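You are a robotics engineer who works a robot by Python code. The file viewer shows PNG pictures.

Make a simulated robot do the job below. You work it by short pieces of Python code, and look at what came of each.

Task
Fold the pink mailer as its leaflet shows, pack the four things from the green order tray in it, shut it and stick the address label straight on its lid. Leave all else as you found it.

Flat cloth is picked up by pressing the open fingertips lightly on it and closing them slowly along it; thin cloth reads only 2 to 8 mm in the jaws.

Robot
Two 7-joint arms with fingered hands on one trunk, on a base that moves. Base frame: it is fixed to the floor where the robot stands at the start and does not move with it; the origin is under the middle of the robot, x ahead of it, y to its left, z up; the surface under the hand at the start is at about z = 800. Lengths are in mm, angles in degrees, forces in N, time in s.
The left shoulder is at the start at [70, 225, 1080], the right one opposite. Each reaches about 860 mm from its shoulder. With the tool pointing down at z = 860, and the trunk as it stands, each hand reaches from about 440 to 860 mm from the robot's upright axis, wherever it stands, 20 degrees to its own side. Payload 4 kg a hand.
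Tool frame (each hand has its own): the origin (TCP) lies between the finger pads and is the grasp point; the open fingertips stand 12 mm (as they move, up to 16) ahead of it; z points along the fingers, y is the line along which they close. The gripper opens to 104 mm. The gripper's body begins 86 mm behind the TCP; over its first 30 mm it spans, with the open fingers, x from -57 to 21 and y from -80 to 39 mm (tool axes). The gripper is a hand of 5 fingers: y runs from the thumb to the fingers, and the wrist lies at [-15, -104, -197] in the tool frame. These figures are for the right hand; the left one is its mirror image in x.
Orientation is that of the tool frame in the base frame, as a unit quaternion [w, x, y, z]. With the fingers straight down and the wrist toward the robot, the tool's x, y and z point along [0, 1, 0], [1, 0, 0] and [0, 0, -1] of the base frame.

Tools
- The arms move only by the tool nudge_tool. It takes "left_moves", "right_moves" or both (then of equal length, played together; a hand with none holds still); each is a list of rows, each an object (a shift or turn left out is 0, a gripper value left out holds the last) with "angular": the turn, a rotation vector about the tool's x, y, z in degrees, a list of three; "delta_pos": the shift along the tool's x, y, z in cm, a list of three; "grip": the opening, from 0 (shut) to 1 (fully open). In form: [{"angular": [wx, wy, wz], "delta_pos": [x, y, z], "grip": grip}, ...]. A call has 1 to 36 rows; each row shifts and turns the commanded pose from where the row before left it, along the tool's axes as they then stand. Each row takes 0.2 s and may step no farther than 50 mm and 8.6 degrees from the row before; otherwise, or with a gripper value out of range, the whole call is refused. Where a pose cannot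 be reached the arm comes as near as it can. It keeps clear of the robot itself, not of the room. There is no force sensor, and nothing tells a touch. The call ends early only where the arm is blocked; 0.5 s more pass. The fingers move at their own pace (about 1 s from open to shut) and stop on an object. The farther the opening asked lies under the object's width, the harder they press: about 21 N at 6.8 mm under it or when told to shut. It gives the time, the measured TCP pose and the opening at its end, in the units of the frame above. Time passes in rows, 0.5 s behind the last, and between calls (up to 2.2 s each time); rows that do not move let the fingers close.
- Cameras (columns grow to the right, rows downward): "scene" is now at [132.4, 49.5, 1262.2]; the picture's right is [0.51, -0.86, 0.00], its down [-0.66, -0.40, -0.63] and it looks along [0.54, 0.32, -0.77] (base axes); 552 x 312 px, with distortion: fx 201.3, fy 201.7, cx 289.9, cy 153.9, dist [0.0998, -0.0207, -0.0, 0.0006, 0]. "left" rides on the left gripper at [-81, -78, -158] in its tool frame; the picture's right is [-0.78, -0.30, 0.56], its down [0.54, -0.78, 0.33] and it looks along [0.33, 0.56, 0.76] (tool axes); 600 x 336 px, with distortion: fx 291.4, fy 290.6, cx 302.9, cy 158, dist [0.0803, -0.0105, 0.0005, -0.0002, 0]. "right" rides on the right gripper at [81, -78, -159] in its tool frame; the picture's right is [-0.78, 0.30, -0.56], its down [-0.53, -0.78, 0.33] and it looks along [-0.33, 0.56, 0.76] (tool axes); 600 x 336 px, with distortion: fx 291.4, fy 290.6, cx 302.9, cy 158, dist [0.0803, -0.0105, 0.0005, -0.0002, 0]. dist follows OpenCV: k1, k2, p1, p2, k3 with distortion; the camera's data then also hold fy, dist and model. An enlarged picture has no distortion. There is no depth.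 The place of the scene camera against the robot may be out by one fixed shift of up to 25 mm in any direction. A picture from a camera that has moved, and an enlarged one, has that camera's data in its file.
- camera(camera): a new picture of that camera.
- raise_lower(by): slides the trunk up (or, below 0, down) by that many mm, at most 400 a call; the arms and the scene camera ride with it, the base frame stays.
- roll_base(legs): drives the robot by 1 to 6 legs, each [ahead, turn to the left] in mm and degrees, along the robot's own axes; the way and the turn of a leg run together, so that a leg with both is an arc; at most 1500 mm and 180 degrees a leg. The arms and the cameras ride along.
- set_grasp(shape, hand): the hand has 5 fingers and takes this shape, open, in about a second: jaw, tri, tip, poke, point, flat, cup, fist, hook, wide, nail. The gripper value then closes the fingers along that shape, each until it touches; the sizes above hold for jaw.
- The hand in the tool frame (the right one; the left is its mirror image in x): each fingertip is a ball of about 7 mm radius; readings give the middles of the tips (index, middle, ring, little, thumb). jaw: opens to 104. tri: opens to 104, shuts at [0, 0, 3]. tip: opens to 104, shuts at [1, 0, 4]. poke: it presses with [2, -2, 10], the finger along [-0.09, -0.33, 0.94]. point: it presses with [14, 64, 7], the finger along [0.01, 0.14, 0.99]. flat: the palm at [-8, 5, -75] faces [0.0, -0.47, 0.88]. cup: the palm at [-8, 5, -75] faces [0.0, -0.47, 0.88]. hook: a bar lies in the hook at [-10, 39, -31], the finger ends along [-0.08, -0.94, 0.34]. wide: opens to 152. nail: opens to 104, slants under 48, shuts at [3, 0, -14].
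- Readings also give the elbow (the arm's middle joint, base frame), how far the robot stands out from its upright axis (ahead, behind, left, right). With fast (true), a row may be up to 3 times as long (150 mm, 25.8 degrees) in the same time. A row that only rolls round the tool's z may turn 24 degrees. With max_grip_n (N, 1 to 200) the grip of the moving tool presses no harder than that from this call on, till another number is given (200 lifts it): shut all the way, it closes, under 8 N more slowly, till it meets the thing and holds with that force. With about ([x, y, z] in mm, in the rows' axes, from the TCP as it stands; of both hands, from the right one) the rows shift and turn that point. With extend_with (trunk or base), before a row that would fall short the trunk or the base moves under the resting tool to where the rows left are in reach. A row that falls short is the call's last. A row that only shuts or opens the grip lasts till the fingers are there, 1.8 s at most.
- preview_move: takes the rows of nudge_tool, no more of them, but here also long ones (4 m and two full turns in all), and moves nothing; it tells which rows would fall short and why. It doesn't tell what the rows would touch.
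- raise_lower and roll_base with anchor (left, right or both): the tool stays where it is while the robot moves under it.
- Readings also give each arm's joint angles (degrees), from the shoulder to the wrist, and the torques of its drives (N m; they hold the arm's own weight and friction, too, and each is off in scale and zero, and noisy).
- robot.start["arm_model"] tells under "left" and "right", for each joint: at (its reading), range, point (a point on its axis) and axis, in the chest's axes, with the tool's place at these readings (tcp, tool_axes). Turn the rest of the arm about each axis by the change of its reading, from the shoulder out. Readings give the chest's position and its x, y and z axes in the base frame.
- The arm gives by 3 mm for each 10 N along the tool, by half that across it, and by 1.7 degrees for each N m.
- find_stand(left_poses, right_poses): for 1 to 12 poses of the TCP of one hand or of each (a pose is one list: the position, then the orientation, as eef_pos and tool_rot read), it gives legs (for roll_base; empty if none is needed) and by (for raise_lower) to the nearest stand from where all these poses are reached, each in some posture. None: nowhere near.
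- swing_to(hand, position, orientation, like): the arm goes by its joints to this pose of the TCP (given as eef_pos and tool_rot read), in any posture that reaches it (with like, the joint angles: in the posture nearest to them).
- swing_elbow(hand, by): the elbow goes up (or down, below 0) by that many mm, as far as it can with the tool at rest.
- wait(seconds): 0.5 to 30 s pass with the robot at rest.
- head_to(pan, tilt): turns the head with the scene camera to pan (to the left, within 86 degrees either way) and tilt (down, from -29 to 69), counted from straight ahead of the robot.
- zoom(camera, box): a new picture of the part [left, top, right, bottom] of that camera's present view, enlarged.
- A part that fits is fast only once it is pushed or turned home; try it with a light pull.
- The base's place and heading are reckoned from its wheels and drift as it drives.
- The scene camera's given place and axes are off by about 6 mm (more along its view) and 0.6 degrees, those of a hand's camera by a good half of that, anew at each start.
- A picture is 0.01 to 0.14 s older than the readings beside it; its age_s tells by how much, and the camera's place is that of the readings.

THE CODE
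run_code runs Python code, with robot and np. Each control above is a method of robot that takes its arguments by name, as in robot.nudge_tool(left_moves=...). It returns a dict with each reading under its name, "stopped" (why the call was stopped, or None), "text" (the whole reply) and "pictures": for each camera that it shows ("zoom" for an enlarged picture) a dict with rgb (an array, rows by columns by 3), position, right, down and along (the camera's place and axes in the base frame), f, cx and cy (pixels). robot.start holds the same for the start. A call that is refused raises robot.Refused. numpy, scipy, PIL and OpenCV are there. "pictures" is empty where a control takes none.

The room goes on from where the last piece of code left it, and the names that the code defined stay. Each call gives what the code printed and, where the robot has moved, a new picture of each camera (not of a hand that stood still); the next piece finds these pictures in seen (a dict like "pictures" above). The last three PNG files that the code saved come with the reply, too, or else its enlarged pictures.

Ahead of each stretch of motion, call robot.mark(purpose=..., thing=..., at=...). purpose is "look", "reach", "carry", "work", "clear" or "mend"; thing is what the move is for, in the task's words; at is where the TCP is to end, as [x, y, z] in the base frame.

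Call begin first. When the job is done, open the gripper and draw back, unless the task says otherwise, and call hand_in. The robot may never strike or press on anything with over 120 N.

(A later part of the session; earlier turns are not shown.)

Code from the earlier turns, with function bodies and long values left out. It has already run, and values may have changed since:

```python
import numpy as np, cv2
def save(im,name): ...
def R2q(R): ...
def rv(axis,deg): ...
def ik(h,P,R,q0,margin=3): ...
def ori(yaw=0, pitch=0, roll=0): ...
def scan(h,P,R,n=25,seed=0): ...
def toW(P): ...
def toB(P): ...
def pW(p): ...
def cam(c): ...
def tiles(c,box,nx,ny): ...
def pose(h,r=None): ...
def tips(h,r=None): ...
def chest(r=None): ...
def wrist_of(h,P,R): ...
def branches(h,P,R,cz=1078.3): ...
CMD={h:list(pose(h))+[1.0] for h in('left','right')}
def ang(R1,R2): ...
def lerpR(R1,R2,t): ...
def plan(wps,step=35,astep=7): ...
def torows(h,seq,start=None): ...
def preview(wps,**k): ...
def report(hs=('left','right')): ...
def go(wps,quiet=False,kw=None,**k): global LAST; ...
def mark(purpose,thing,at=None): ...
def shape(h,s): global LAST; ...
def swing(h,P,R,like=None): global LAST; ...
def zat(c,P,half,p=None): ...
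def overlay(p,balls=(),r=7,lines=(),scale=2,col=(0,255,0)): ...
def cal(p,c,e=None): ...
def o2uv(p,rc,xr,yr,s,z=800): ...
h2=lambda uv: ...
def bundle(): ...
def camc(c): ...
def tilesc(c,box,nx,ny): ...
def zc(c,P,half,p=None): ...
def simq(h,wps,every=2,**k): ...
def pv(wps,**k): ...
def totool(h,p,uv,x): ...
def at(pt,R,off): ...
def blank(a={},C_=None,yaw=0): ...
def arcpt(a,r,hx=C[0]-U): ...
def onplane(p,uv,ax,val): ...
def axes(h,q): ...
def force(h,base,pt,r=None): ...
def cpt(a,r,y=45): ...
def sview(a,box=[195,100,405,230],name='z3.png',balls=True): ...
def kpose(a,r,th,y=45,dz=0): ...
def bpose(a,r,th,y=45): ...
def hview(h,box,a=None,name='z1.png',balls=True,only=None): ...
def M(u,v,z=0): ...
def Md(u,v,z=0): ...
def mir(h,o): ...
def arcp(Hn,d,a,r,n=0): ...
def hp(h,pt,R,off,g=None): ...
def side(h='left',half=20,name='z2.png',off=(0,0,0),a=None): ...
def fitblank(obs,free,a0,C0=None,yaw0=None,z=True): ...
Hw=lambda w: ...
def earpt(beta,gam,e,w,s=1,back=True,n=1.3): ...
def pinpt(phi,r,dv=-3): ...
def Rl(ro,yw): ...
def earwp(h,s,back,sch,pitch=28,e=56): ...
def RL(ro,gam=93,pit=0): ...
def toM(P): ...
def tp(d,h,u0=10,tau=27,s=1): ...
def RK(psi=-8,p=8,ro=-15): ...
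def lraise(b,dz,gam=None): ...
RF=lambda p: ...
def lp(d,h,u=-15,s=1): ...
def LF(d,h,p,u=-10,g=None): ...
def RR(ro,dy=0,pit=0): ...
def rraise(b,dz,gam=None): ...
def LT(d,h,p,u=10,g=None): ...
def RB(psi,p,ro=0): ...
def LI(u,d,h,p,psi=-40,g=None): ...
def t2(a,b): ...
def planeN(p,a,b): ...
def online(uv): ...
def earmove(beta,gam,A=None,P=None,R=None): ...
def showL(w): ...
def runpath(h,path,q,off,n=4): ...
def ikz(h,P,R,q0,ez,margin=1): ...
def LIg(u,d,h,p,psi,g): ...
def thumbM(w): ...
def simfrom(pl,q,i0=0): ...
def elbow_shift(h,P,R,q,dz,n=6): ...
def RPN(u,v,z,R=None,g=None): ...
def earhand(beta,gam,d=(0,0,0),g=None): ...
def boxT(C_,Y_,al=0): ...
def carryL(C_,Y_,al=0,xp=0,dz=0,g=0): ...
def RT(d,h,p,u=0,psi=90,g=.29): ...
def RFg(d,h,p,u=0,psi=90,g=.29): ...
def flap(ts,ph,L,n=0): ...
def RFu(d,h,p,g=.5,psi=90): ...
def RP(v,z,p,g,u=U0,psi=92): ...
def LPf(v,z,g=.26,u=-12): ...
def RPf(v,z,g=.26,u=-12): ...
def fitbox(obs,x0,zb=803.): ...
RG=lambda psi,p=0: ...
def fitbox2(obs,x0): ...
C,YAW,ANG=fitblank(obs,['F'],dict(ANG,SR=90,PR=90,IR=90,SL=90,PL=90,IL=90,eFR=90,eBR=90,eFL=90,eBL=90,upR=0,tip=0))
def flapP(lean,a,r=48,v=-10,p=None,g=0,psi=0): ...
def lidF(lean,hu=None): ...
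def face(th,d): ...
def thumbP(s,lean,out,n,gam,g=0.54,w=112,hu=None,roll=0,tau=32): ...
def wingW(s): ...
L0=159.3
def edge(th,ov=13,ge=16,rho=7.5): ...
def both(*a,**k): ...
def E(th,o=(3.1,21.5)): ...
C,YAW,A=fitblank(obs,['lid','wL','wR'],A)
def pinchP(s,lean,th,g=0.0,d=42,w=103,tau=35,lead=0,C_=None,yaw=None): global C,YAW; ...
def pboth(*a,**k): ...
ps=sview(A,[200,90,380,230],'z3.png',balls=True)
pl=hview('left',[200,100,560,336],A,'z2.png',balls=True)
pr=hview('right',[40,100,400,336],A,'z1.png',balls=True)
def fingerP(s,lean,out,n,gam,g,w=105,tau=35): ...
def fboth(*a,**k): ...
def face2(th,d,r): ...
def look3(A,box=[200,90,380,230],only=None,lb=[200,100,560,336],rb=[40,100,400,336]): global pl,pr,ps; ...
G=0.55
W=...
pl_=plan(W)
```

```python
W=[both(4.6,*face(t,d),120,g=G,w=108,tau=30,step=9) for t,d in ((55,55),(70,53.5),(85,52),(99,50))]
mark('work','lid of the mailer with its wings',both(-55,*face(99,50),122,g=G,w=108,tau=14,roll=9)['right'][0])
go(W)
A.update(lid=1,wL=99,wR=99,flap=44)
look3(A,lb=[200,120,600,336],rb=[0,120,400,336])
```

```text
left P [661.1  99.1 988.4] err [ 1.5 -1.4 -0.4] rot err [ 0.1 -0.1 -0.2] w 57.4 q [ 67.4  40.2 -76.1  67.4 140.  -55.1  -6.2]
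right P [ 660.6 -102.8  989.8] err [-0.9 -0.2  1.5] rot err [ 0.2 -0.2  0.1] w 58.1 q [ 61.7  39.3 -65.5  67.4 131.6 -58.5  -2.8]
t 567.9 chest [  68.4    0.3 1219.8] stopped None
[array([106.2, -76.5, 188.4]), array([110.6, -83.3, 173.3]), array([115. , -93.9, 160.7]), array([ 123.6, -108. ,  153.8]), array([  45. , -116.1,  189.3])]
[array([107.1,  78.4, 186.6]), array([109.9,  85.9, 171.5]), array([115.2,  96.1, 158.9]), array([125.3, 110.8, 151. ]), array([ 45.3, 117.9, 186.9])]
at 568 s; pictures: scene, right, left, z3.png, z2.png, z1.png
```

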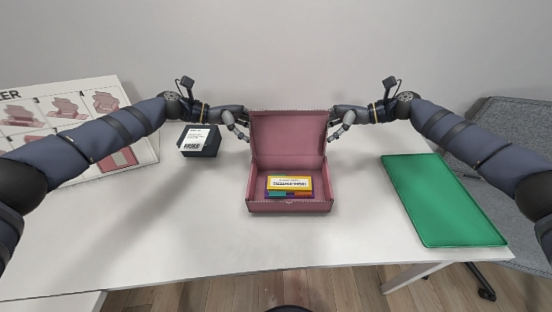

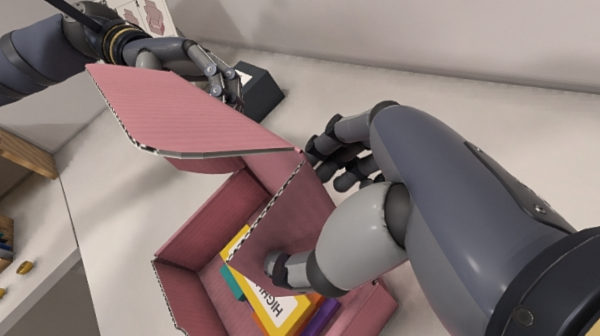

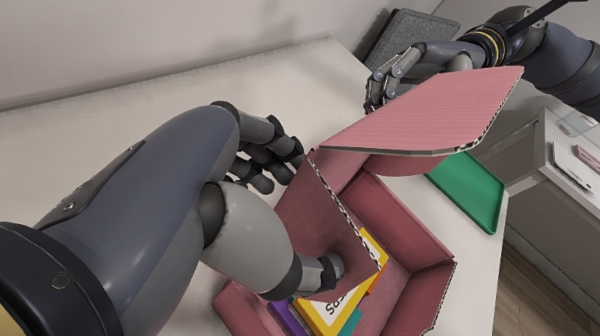

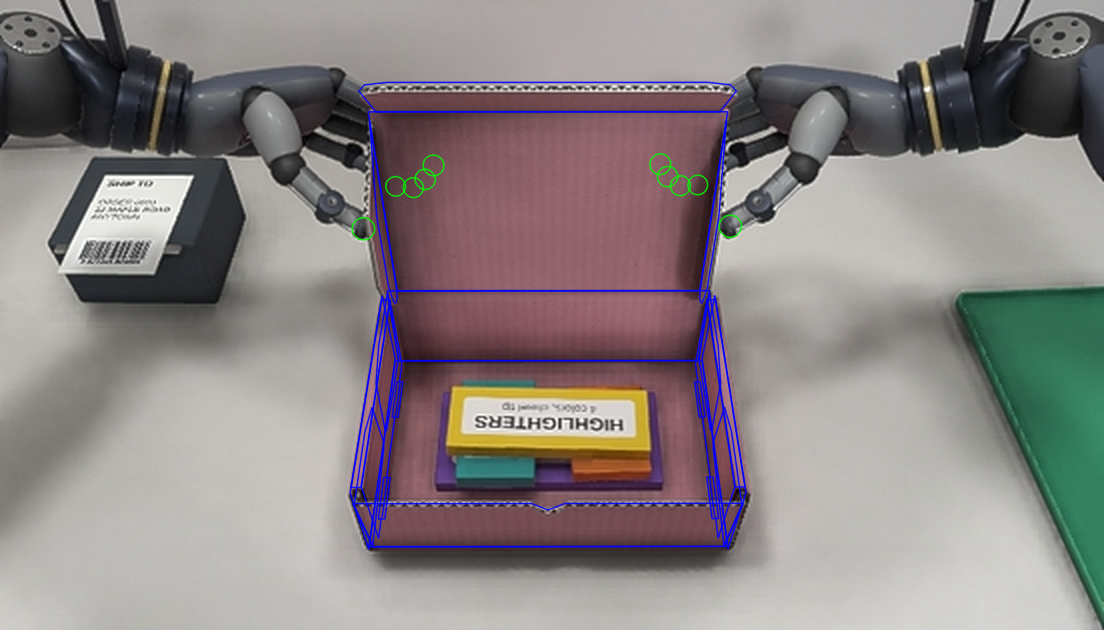

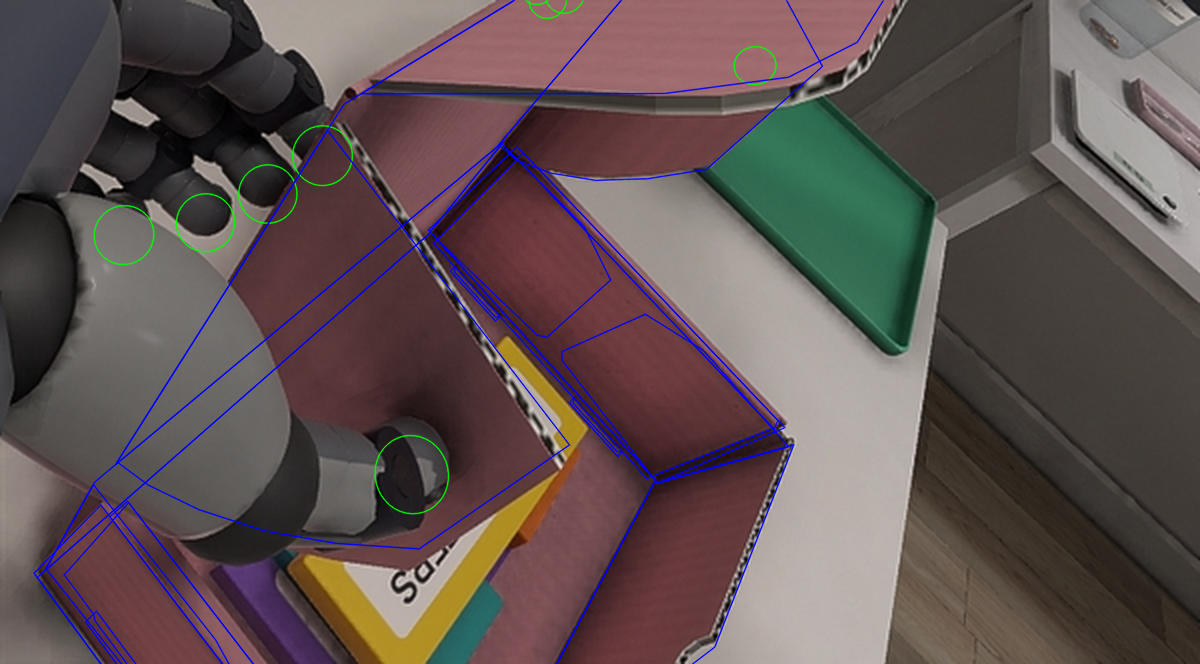

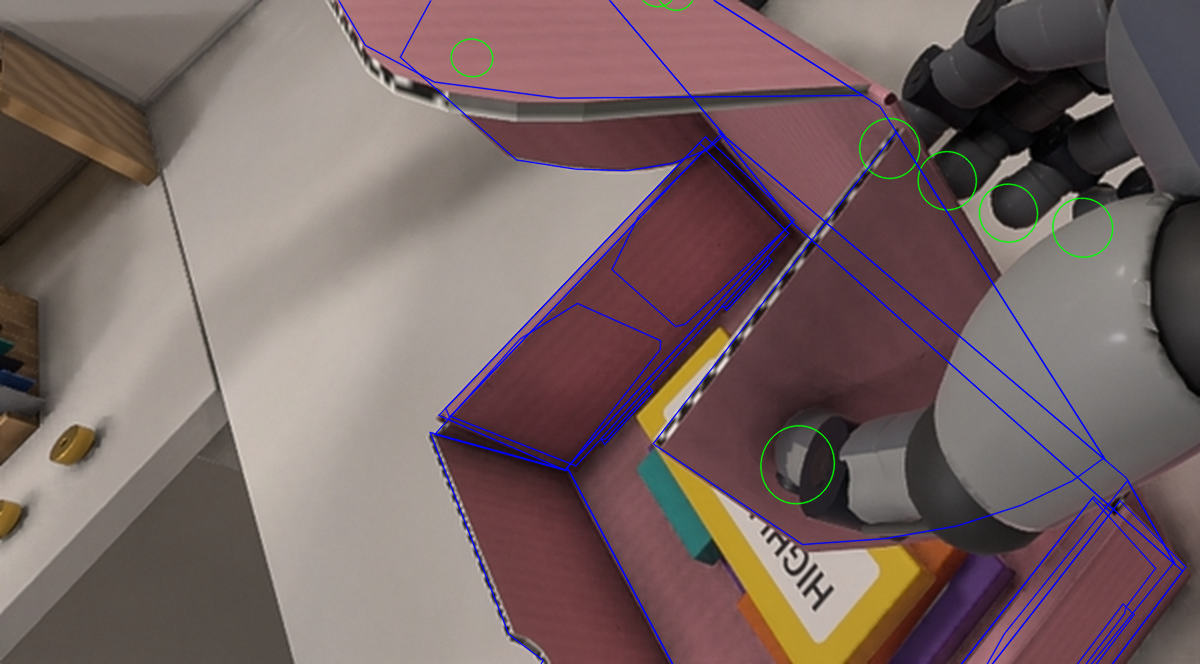

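```python
def lidW(l):
    f=(4.6-l)/59.6
    return both(l,*face(102,50),120+1*f,g=G,w=108+3*f,tau=30-14*f,roll=7*f,step=14,astep=6)
W=[lidW(l) for l in (-3,-12,-21,-30,-38)]
simq('right',W+[lidW(-47),lidW(-55)],3); simq('left',W+[lidW(-47),lidW(-55)],3); r=pv(W)
go(W)
A.update(lid=43.6,wL=100,wR=100,flap=45)
look3(A,lb=[200,120,600,336],rb=[0,120,400,336])
```

```text
0 [ 654.3 -101.3  987.1] [ 59.8  40.6 -64.7  70.6 131.5 -56.   -4.9] e0 elb [ 369.2 -426.  1095.1]
3 [630.4 -99.9 980.5] [ 52.7  44.6 -60.3  79.7 132.6 -49.4 -14.5] e0 elb [ 340.7 -444.5 1078. ]
6 [607.9 -99.8 967.6] [ 44.2  46.5 -54.6  85.2 135.  -45.7 -28.1] e0 elb [ 313.  -453.2 1056.5]
9 [589.9 -99.7 951.7] [ 36.1  46.2 -48.7  87.4 137.6 -45.4 -42.5] e0 elb [ 290.  -452.7 1034.2]
12 [575.8 -99.6 931. ] [ 29.1  43.9 -43.1  86.5 139.8 -48.4 -57.9] e0 elb [ 271.4 -443.8 1010.7]
13 [572.2 -99.6 924.3] [ 27.4  42.9 -41.6  85.8 140.3 -49.8 -62.5] e0 elb [ 266.8 -439.9 1003.9]
0 [652.4  99.2 987.6] [ 65.3  42.3 -75.   71.4 140.1 -52.2  -8.7] e0 elb [ 373.8  432.9 1117.3]
3 [628.5  97.8 981. ] [ 58.6  46.7 -70.4  80.4 141.2 -45.5 -19. ] e0 elb [ 346.6  452.3 1100.7]
6 [606.   97.7 968.1] [ 49.9  49.  -64.2  85.9 143.6 -42.  -33.1] e0 elb [ 320.   462.2 1078.5]
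9 [588.   97.6 952.2] [ 41.4  49.  -57.8  88.  146.3 -41.9 -47.8] e0 elb [ 297.8  463.1 1055.2]
12 [573.9  97.5 931.5] [ 33.8  47.1 -51.8  87.2 148.4 -45.  -63.2] e0 elb [ 279.9  456.  1030.5]
13 [570.3  97.5 924.8] [ 31.8  46.2 -50.2  86.4 148.8 -46.5 -67.8] e0 elb [ 275.4  452.7 1023.3]
10 rows; every row is in reach
left P [591.2  96.6 954.5] err [ 3.2 -1.   2.3] rot err [-0.1 -0.1 -0.1] w 51.3 q [ 39.6  47.5 -54.2  87.4 142.6 -43.3 -45.5]
right P [ 591.4 -100.8  952.9] err [ 1.5 -1.1  1.2] rot err [ 0.1 -0.3 -0.4] w 54.2 q [ 36.1  46.7 -48.7  87.8 138.1 -44.8 -42.8]
t 570.4 chest [  67.    -0.6 1220.4] stopped None
[array([ 30.3, -74.8, 169.1]), array([ 40.6, -80.8, 156.5]), array([ 50.9, -90.5, 146.1]), array([  64. , -103. ,  144.4]), array([ -15.7, -112.7,  133. ])]
[array([ 29.2,  77.2, 169.5]), array([ 39.1,  83.7, 158.2]), array([ 46.9,  94.2, 145.8]), array([ 61.7, 106.2, 143.6]), array([-16.7, 113.7, 135.1])]
at 571 s; pictures: scene, right, left, z3.png, z2.png, z1.png
```

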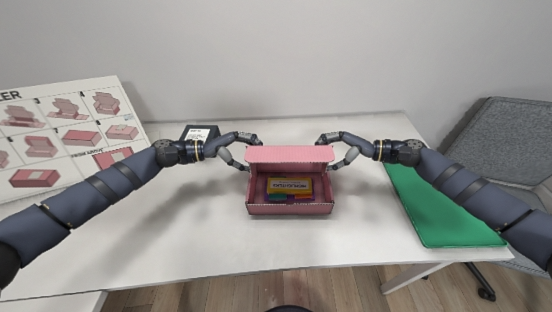

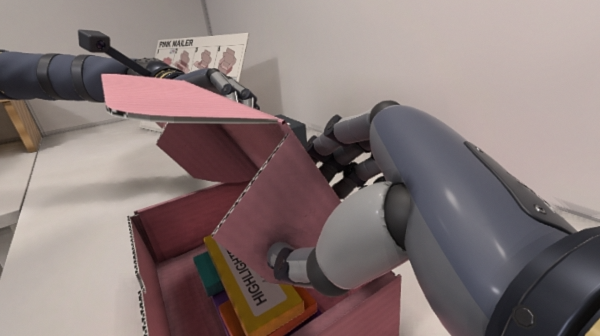

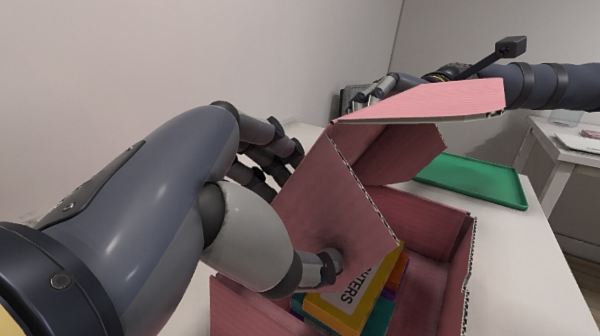

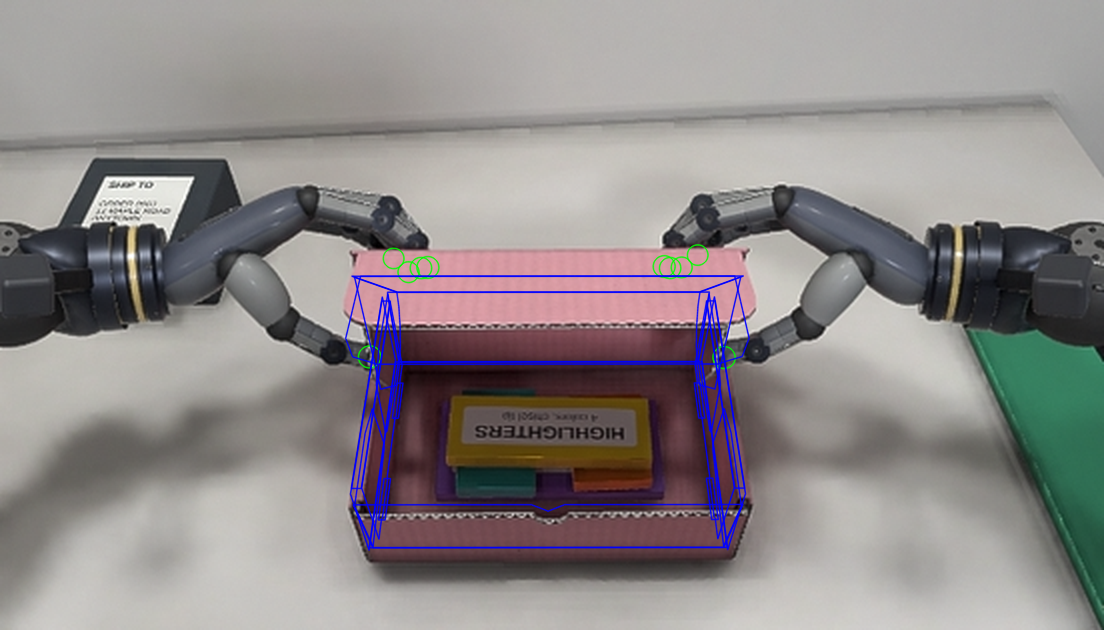

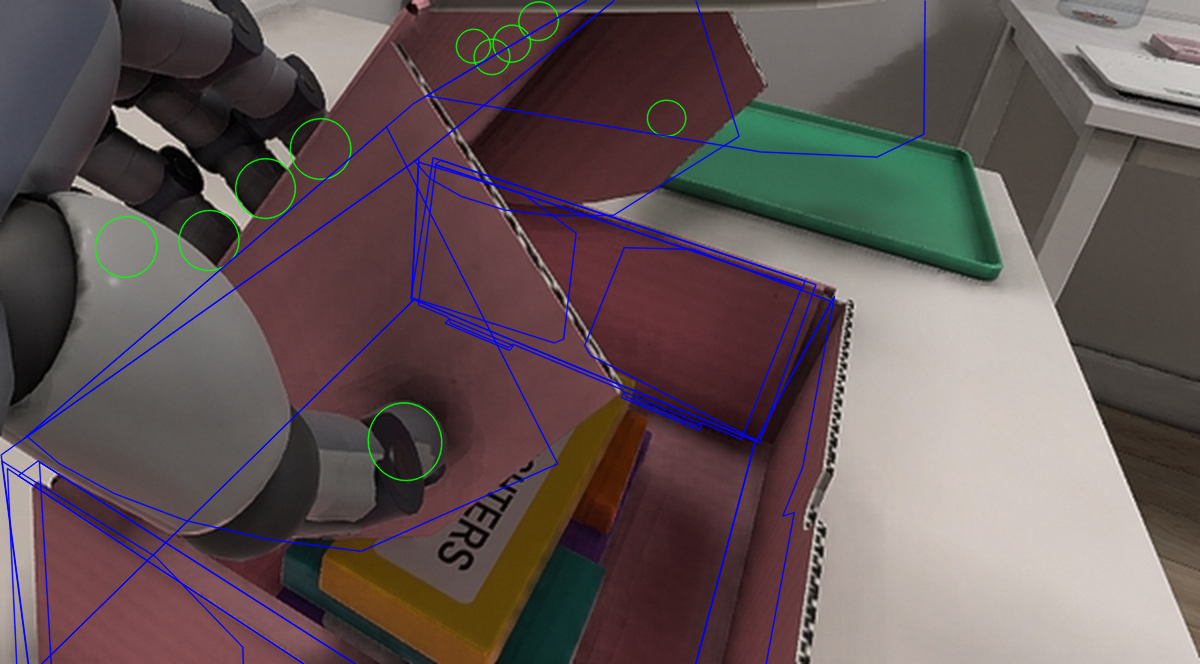

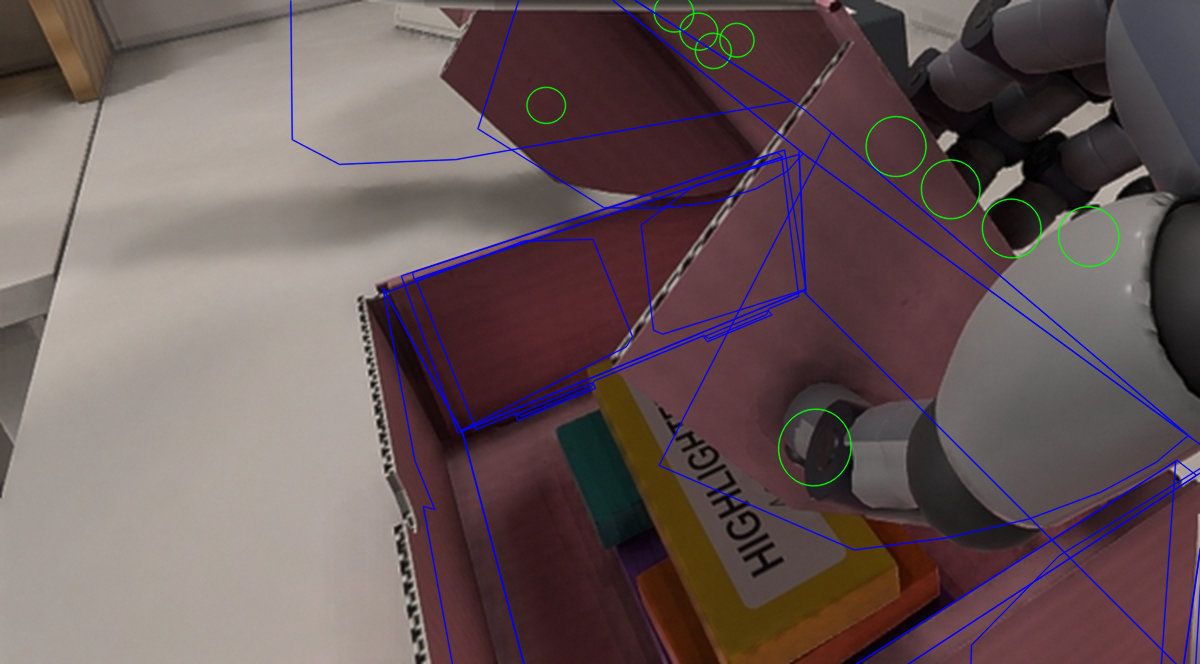

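```python
ps=sview(None,[225,125,355,225],'z3.png',balls=False)
pl=hview('left',[180,90,560,336],None,'z2.png',balls=False)
pr=hview('right',[60,90,440,336],None,'z1.png',balls=False)
```

```text
at 571 s; pictures: z3.png, z2.png, z1.png
```

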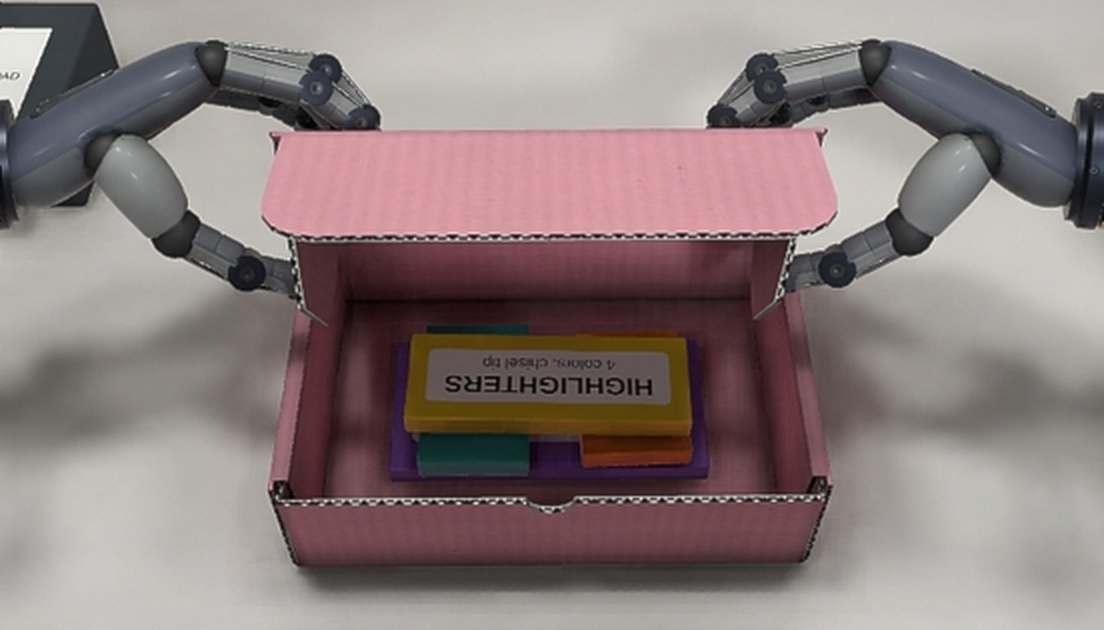

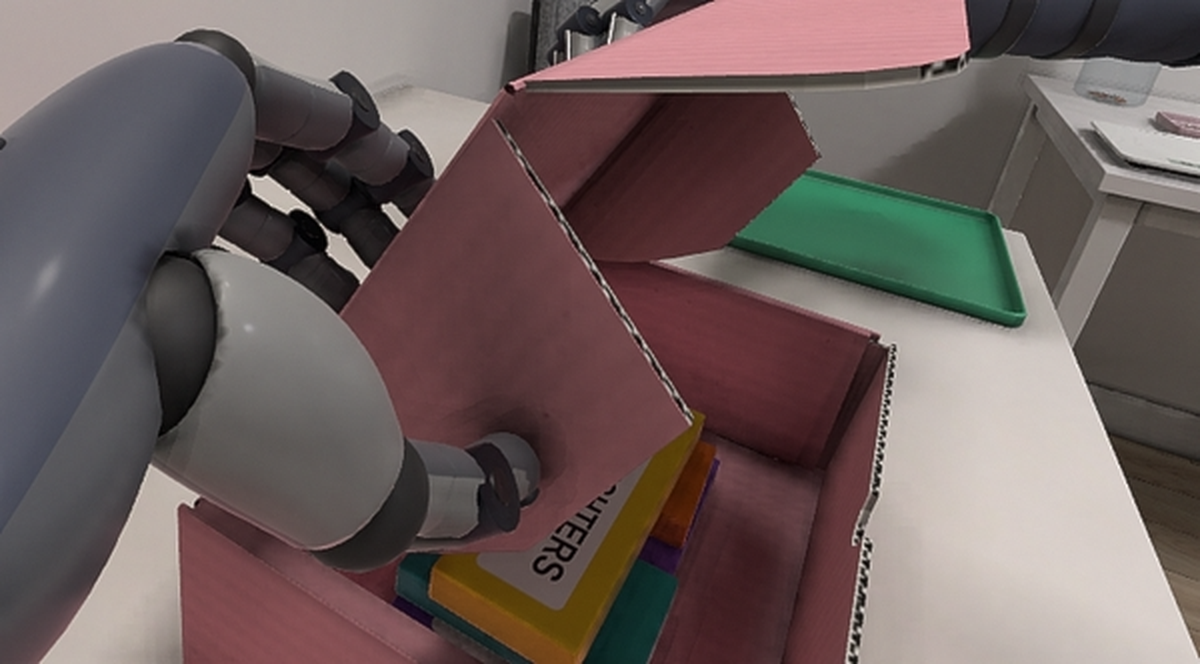

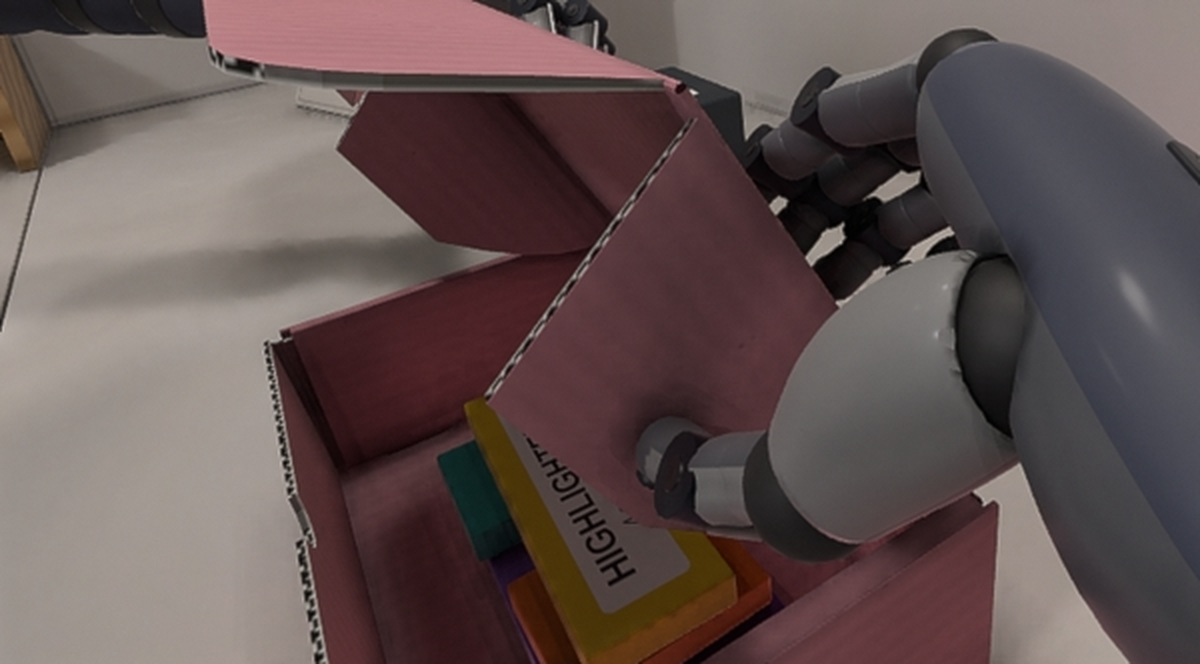

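```python
obs=[(pl,(690,424),'wL',(L0+128,183.5,-2.7)),(pl,(495,122),'wL',(L0+152,117,-2.7)),(pl,(511,87),'lid',(L0+159,115,-1)),(pl,(820,155),'wR',(L0+128,-183.5)),(pl,(730,243),'wR',(L0+69,-183.5)),
     (pr,(488,402),'wR',(L0+128,-183.5,-2.7)),(pr,(695,121),'wR',(L0+152,-117,-2.7)),(pr,(680,87),'lid',(L0+159,-115,-1)),(pr,(339,150),'wL',(L0+128,183.5)),(pr,(438,241),'wL',(L0+69,183.5)),
     (pl,(823,468),'base',(-80,-117.5)),(pr,(345,468),'base',(-80,117.5)),(ps,(347,299),'base',(80,117.5)),(ps,(749,299),'base',(80,-117.5)),
     (pl,(893,346),'F',(-L0,-122.5,-1.3)),(pr,(268,343),'F',(-L0,122.5,-1.3)),(ps,(551,511),'F',(-L0+7,0,-1.3)),
     (ps,(272,133),'lid',(L0+159,115,-2)),(ps,(826,130),'lid',(L0+159,-115,-2)),(ps,(551,238),'flap',(389.8,0,-1.3)),(pl,(197,500),'B',(L0,122.5,-1.3)),(pr,(975,495),'B',(L0,-122.5,-1.3))]
C,YAW,A=fitblank(obs,['lid','wL','wR','B','F','flap'],A)
B=blank(A,C,YAW)
for k in ['lid','wL','wR']: print(k,np.array([toM(x) for x in B[k]])[[0,1,5,6] if k!='lid' else [0,1]])
for h,k in (('left','wL'),('right','wR')):
    Ti=np.linalg.inv(blank.T[k]); print(h,'thumb on wing',(Ti@np.r_[tips(h)[4],1])[:3]-[L0,0,0])
    Ti=np.linalg.inv(blank.T['lid']); print([ (Ti@np.r_[t,1])[:3]-[L0,0,0] for t in tips(h)])
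save(overlay(pl,tips('left'),lines=B.values()),'z2.png');save(overlay(pr,tips('right'),lines=B.values()),'z1.png');save(overlay(ps,(),lines=B.values()),'z3.png')
```

```text
C [575.2  -4.8] yaw 0.41 {'lid': 25.0, 'wL': 99.2, 'wR': 103.4, 'B': 92.9, 'F': 84.2, 'flap': 50.2} res 4.826778146157709
lid [[  77.4 -115.    77.9]
 [   3.  -115.   218.4]]
wL [[ 76.4 115.   79.7]
 [ 65.9 113.2  76.4]
 [-14.7 104.  107.2]
 [-42.3 104.  159.4]]
wR [[  76.4 -115.    79.7]
 [  66.  -112.5   76.4]
 [ -13.8  -99.1  107.7]
 [ -41.4  -99.1  159.8]]
left thumb on wing [ 91.  163.9  -8.4]
[array([100. ,  78.7,  -6.8]), array([ 85.4,  85.2, -10.3]), array([ 70.7,  95.6, -11.5]), array([ 61.8, 107.5, -23.6]), array([ 91. , 115.5,  49.6])]
right thumb on wing [  89.4 -165.7   -7.9]
[array([ 99.7, -73.3,  -6.6]), array([ 83.7, -79.4,  -9.8]), array([ 69.8, -89.1, -13.9]), array([  62.2, -101.7,  -24.6]), array([  89.4, -110.9,   51.2])]
at 571 s; pictures: z2.png, z1.png, z3.png
```

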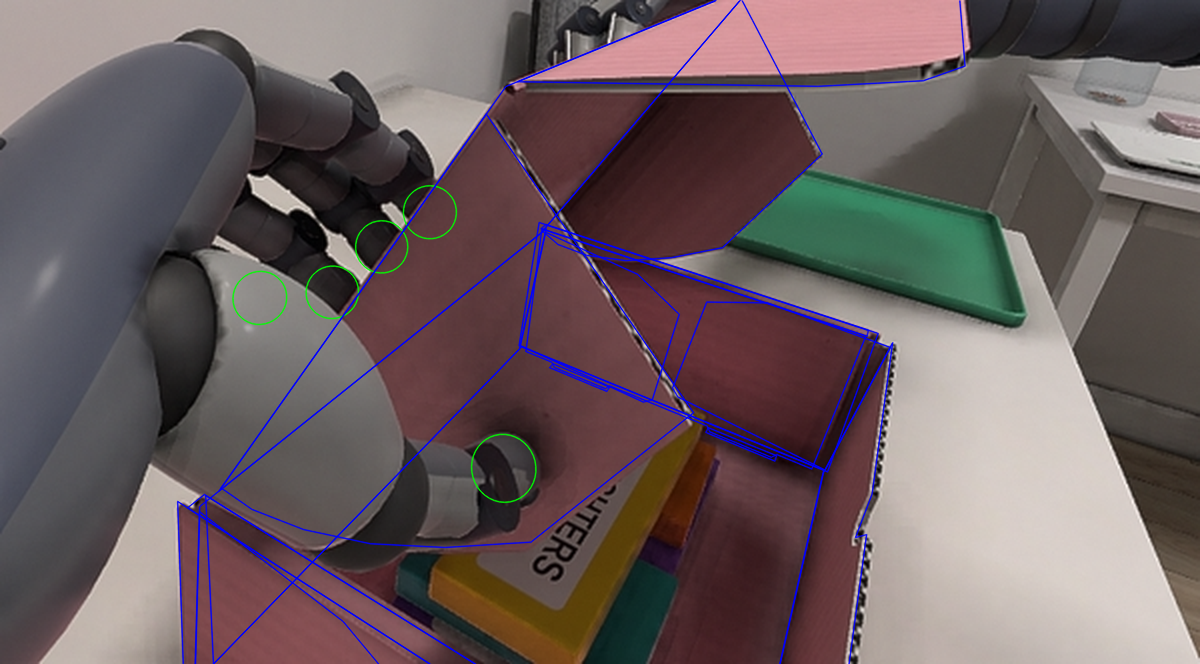

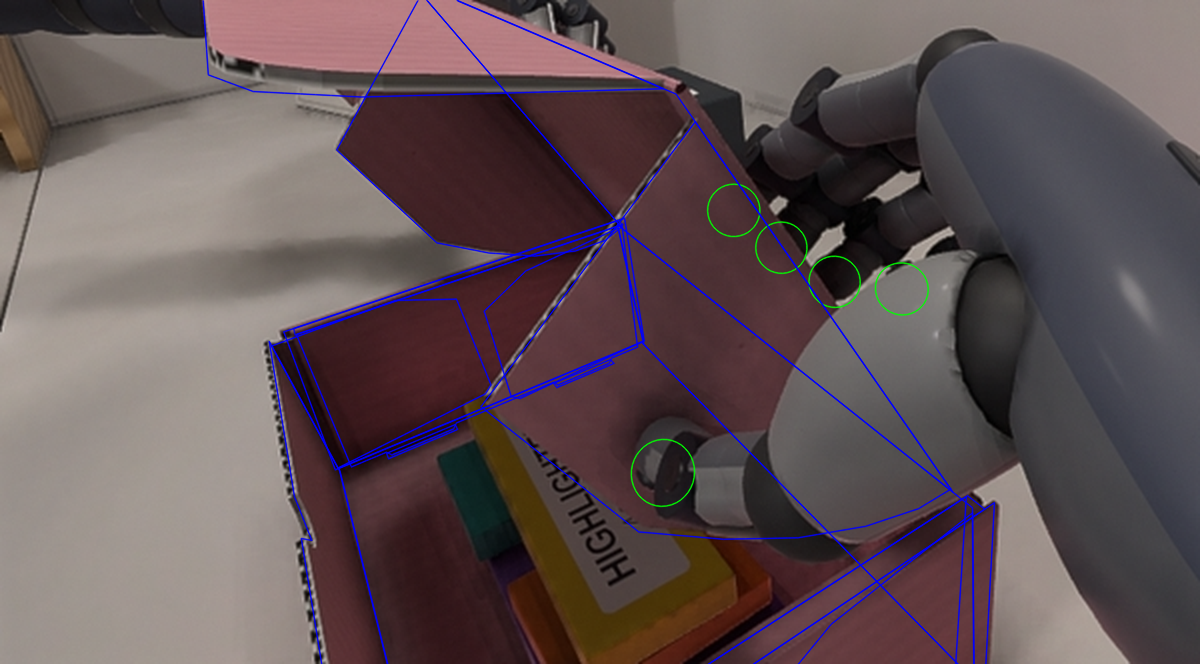

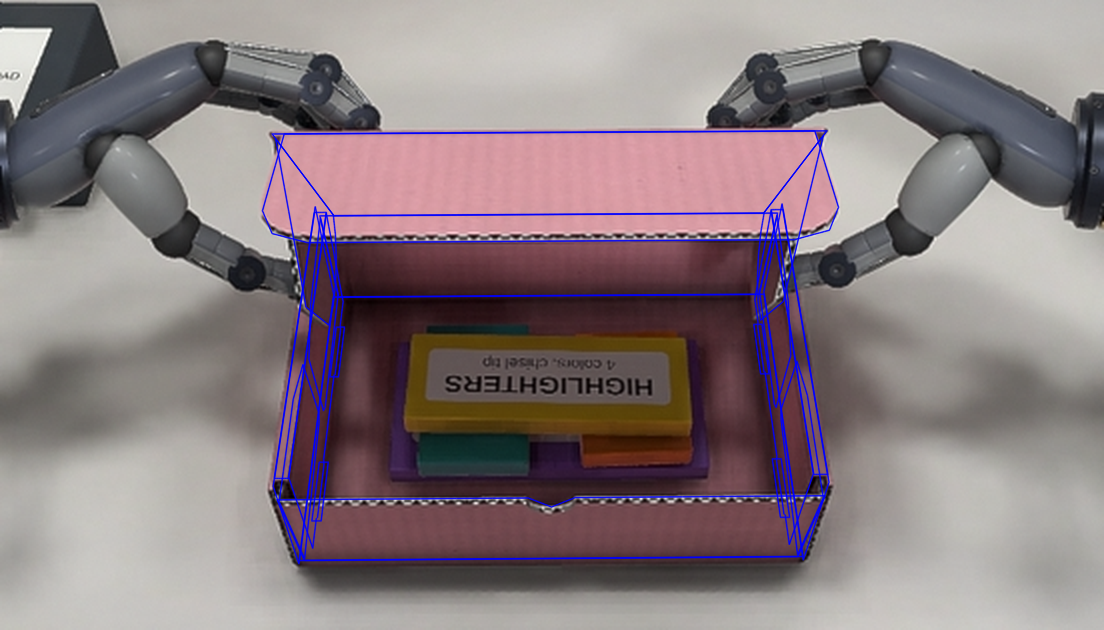

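```python
ANG.update(A)
HU,HZ=78.5,77.9
def rotH(c,deg,shift=(0,0,0)):
    O=M(HU,0,HZ); ev=rv([0,0,1],YAW)@np.array([0,1.,0]); Q=rv(ev,-deg)
    return (O+Q@(c[0]-O)+np.array(shift),Q@c[1],c[2])
c0={h:list(CMD[h]) for h in CMD}
print(toM(c0['left'][0]),toM(rotH(c0['left'],17)[0]))
W=[dict(left=rotH(c0['left'],a,(a*0.1,0,0)),right=rotH(c0['right'],a,(a*0.1,0,0)),step=9) for a in (6,12,18)]
r=pv(W)
go(W)
A.update(lid=44,B=91.5)
look3(A,box=[225,125,355,225],lb=[180,90,560,336],rb=[60,90,440,336])
```

```text
[ 13.5 102.3 149.8] [ -4.6 102.3 127.6]
6 rows; every row is in reach
left P [573.   96.5 929.5] err [ 2.2 -1.   0.9] rot err [-0.   0.1 -0.1] w 52.7 q [ 26.7  45.2 -42.6  90.7 140.4 -43.5 -66.1]
right P [ 572.3 -100.9  928.7] err [-0.5 -1.   0.5] rot err [ 0.2 -0.3  0. ] w 52.8 q [ 24.7  44.2 -39.2  90.3 138.4 -45.2 -65.4]
t 572.5 chest [  66.9   -0.5 1219.9] stopped None
[array([ 10.2, -72.7, 150. ]), array([ 23.4, -80.3, 140.4]), array([ 33.8, -89.9, 132.9]), array([  48.1, -103.1,  135.5]), array([ -23.1, -110.4,  102. ])]
[array([ 11.9,  78.1, 150.8]), array([ 25.5,  84.4, 142.2]), array([ 36.3,  95.6, 132.6]), array([ 51.2, 107.5, 135.1]), array([-20.4, 117. , 102.1])]
at 572 s; pictures: scene, right, left, z3.png, z2.png, z1.png
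```

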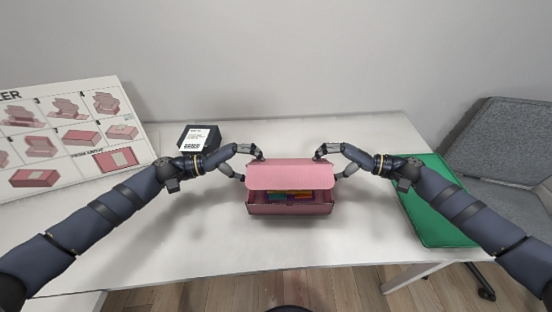

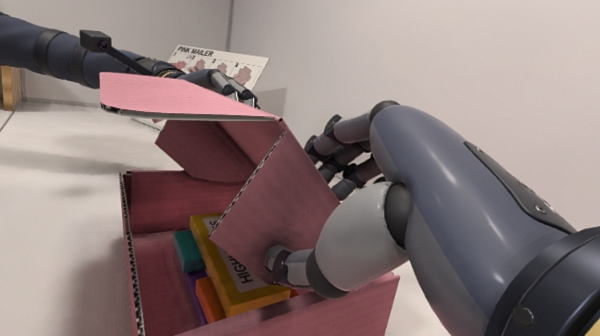

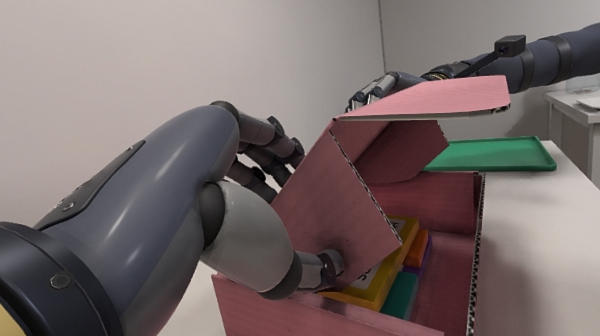

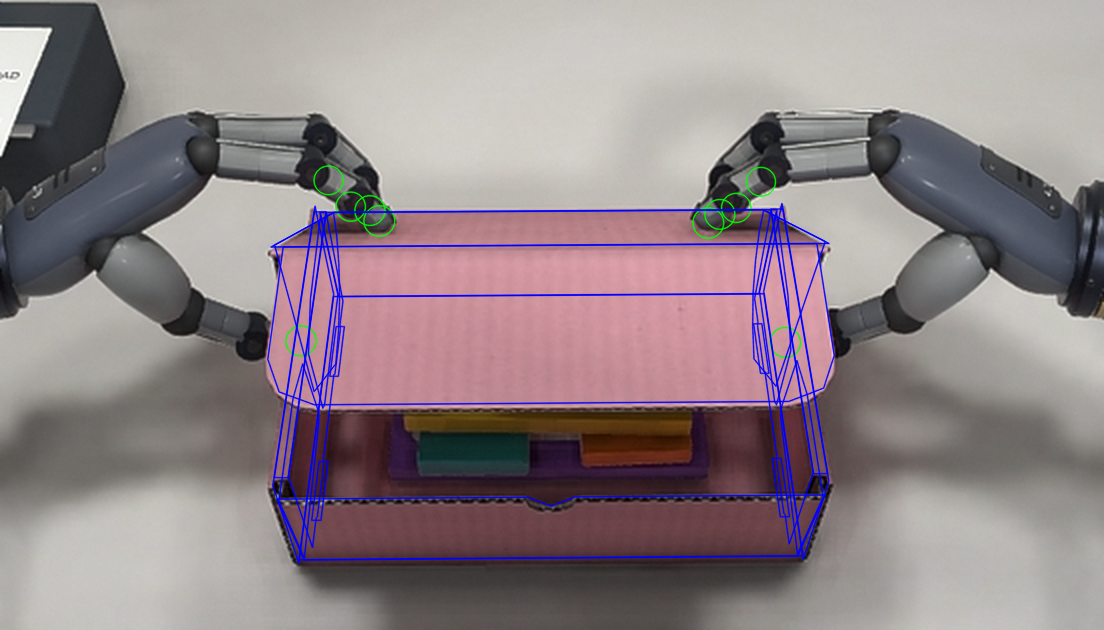

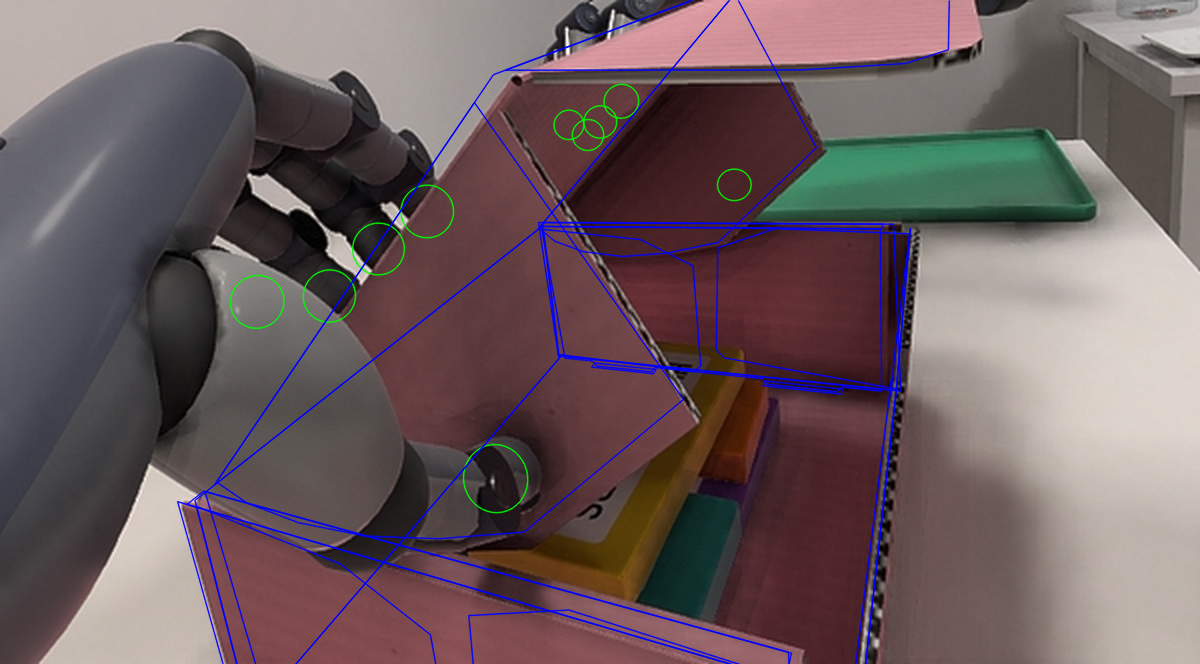

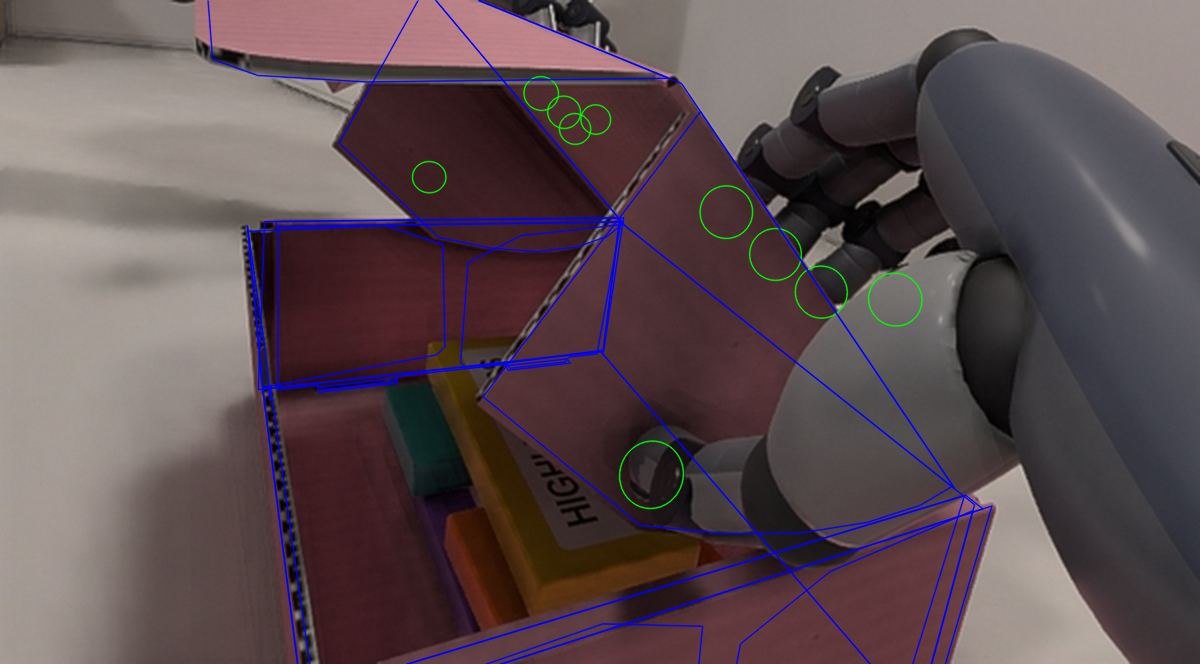

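```python
def rotG(h,c,deg,lean):
    s=1 if h=='left' else -1
    O,ew,en,ev=lidF(lean); Q=rv(ew,-s*deg)
    I=c[0]+c[1]@np.array([-s*6,33,3.7]); return (I+Q@(c[0]-I),Q@c[1],c[2])
c0={h:list(CMD[h]) for h in CMD}
W=[{h:rotG(h,rotH(c0[h],a,(a*0.1,0,0)),g,-46.5-a) for h in ('left','right')}|dict(step=7,astep=5) for a,g in ((3.5,1),(7,8),(10,17))]
simq('left',W,2); r=pv(W)
for w_ in W:
    P,R,g=w_['left']; print(toM(P+R@np.array([0,-34,2.4])),toM(P+R@np.array([-6,33,3.7])))
go(W)
A.update(lid=55.5,B=91.5,wL=90,wR=90)
look3(A,box=[225,135,355,235],lb=[180,90,560,336],rb=[60,90,440,336])
```

```text
0 [568.6  97.9 923.8] [ 25.3  44.8 -41.3  90.5 140.1 -44.6 -70.4] e0 elb [ 254.3  447.6 1006.6]
2 [568.1 100.7 920.8] [ 29.6  45.7 -44.2  89.8 135.8 -47.7 -70.2] e0 elb [ 267.9  450.8 1018.2]
4 [568.7 103.8 919.8] [ 35.7  46.5 -48.4  89.6 129.6 -51.1 -67.7] e0 elb [ 286.5  453.4 1034.8]
5 rows; every row is in reach
[-22.6 118.8  96.4] [  5.   80.5 144.3]
[-20.2 125.2  94.2] [  1.4  80.5 139.7]
[-16.4 132.3  95.4] [ -1.4  80.5 135.6]
left P [570.5 102.7 920.3] err [ 1.8 -1.1  0.5] rot err [-0.3  0.   0.2] w 56.2 q [ 35.5  46.  -48.   89.5 129.3 -51.2 -67.4]
right P [ 572.1 -107.3  922. ] err [ 1.2 -1.   2.5] rot err [ 0.4 -0.3 -0.4] w 52.5 q [ 34.2  45.8 -45.9  89.2 128.9 -52.2 -67.9]
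t 574.0 chest [  67.1   -0.5 1220.5] stopped None
[array([  1.8, -72.7, 140.2]), array([ 17.3, -79.2, 133.4]), array([ 30.2, -88. , 130. ]), array([ 45.7, -97.4, 137.9]), array([ -16. , -125.1,   96.9])]
[array([  2.8,  76.5, 137.8]), array([ 17.1,  80.9, 133.1]), array([ 33.7,  87.5, 132.6]), array([ 47.4,  96.9, 137.4]), array([-15.8, 133.6,  93.9])]
at 574 s; pictures: scene, right, left, z3.png, z2.png, z1.png
```

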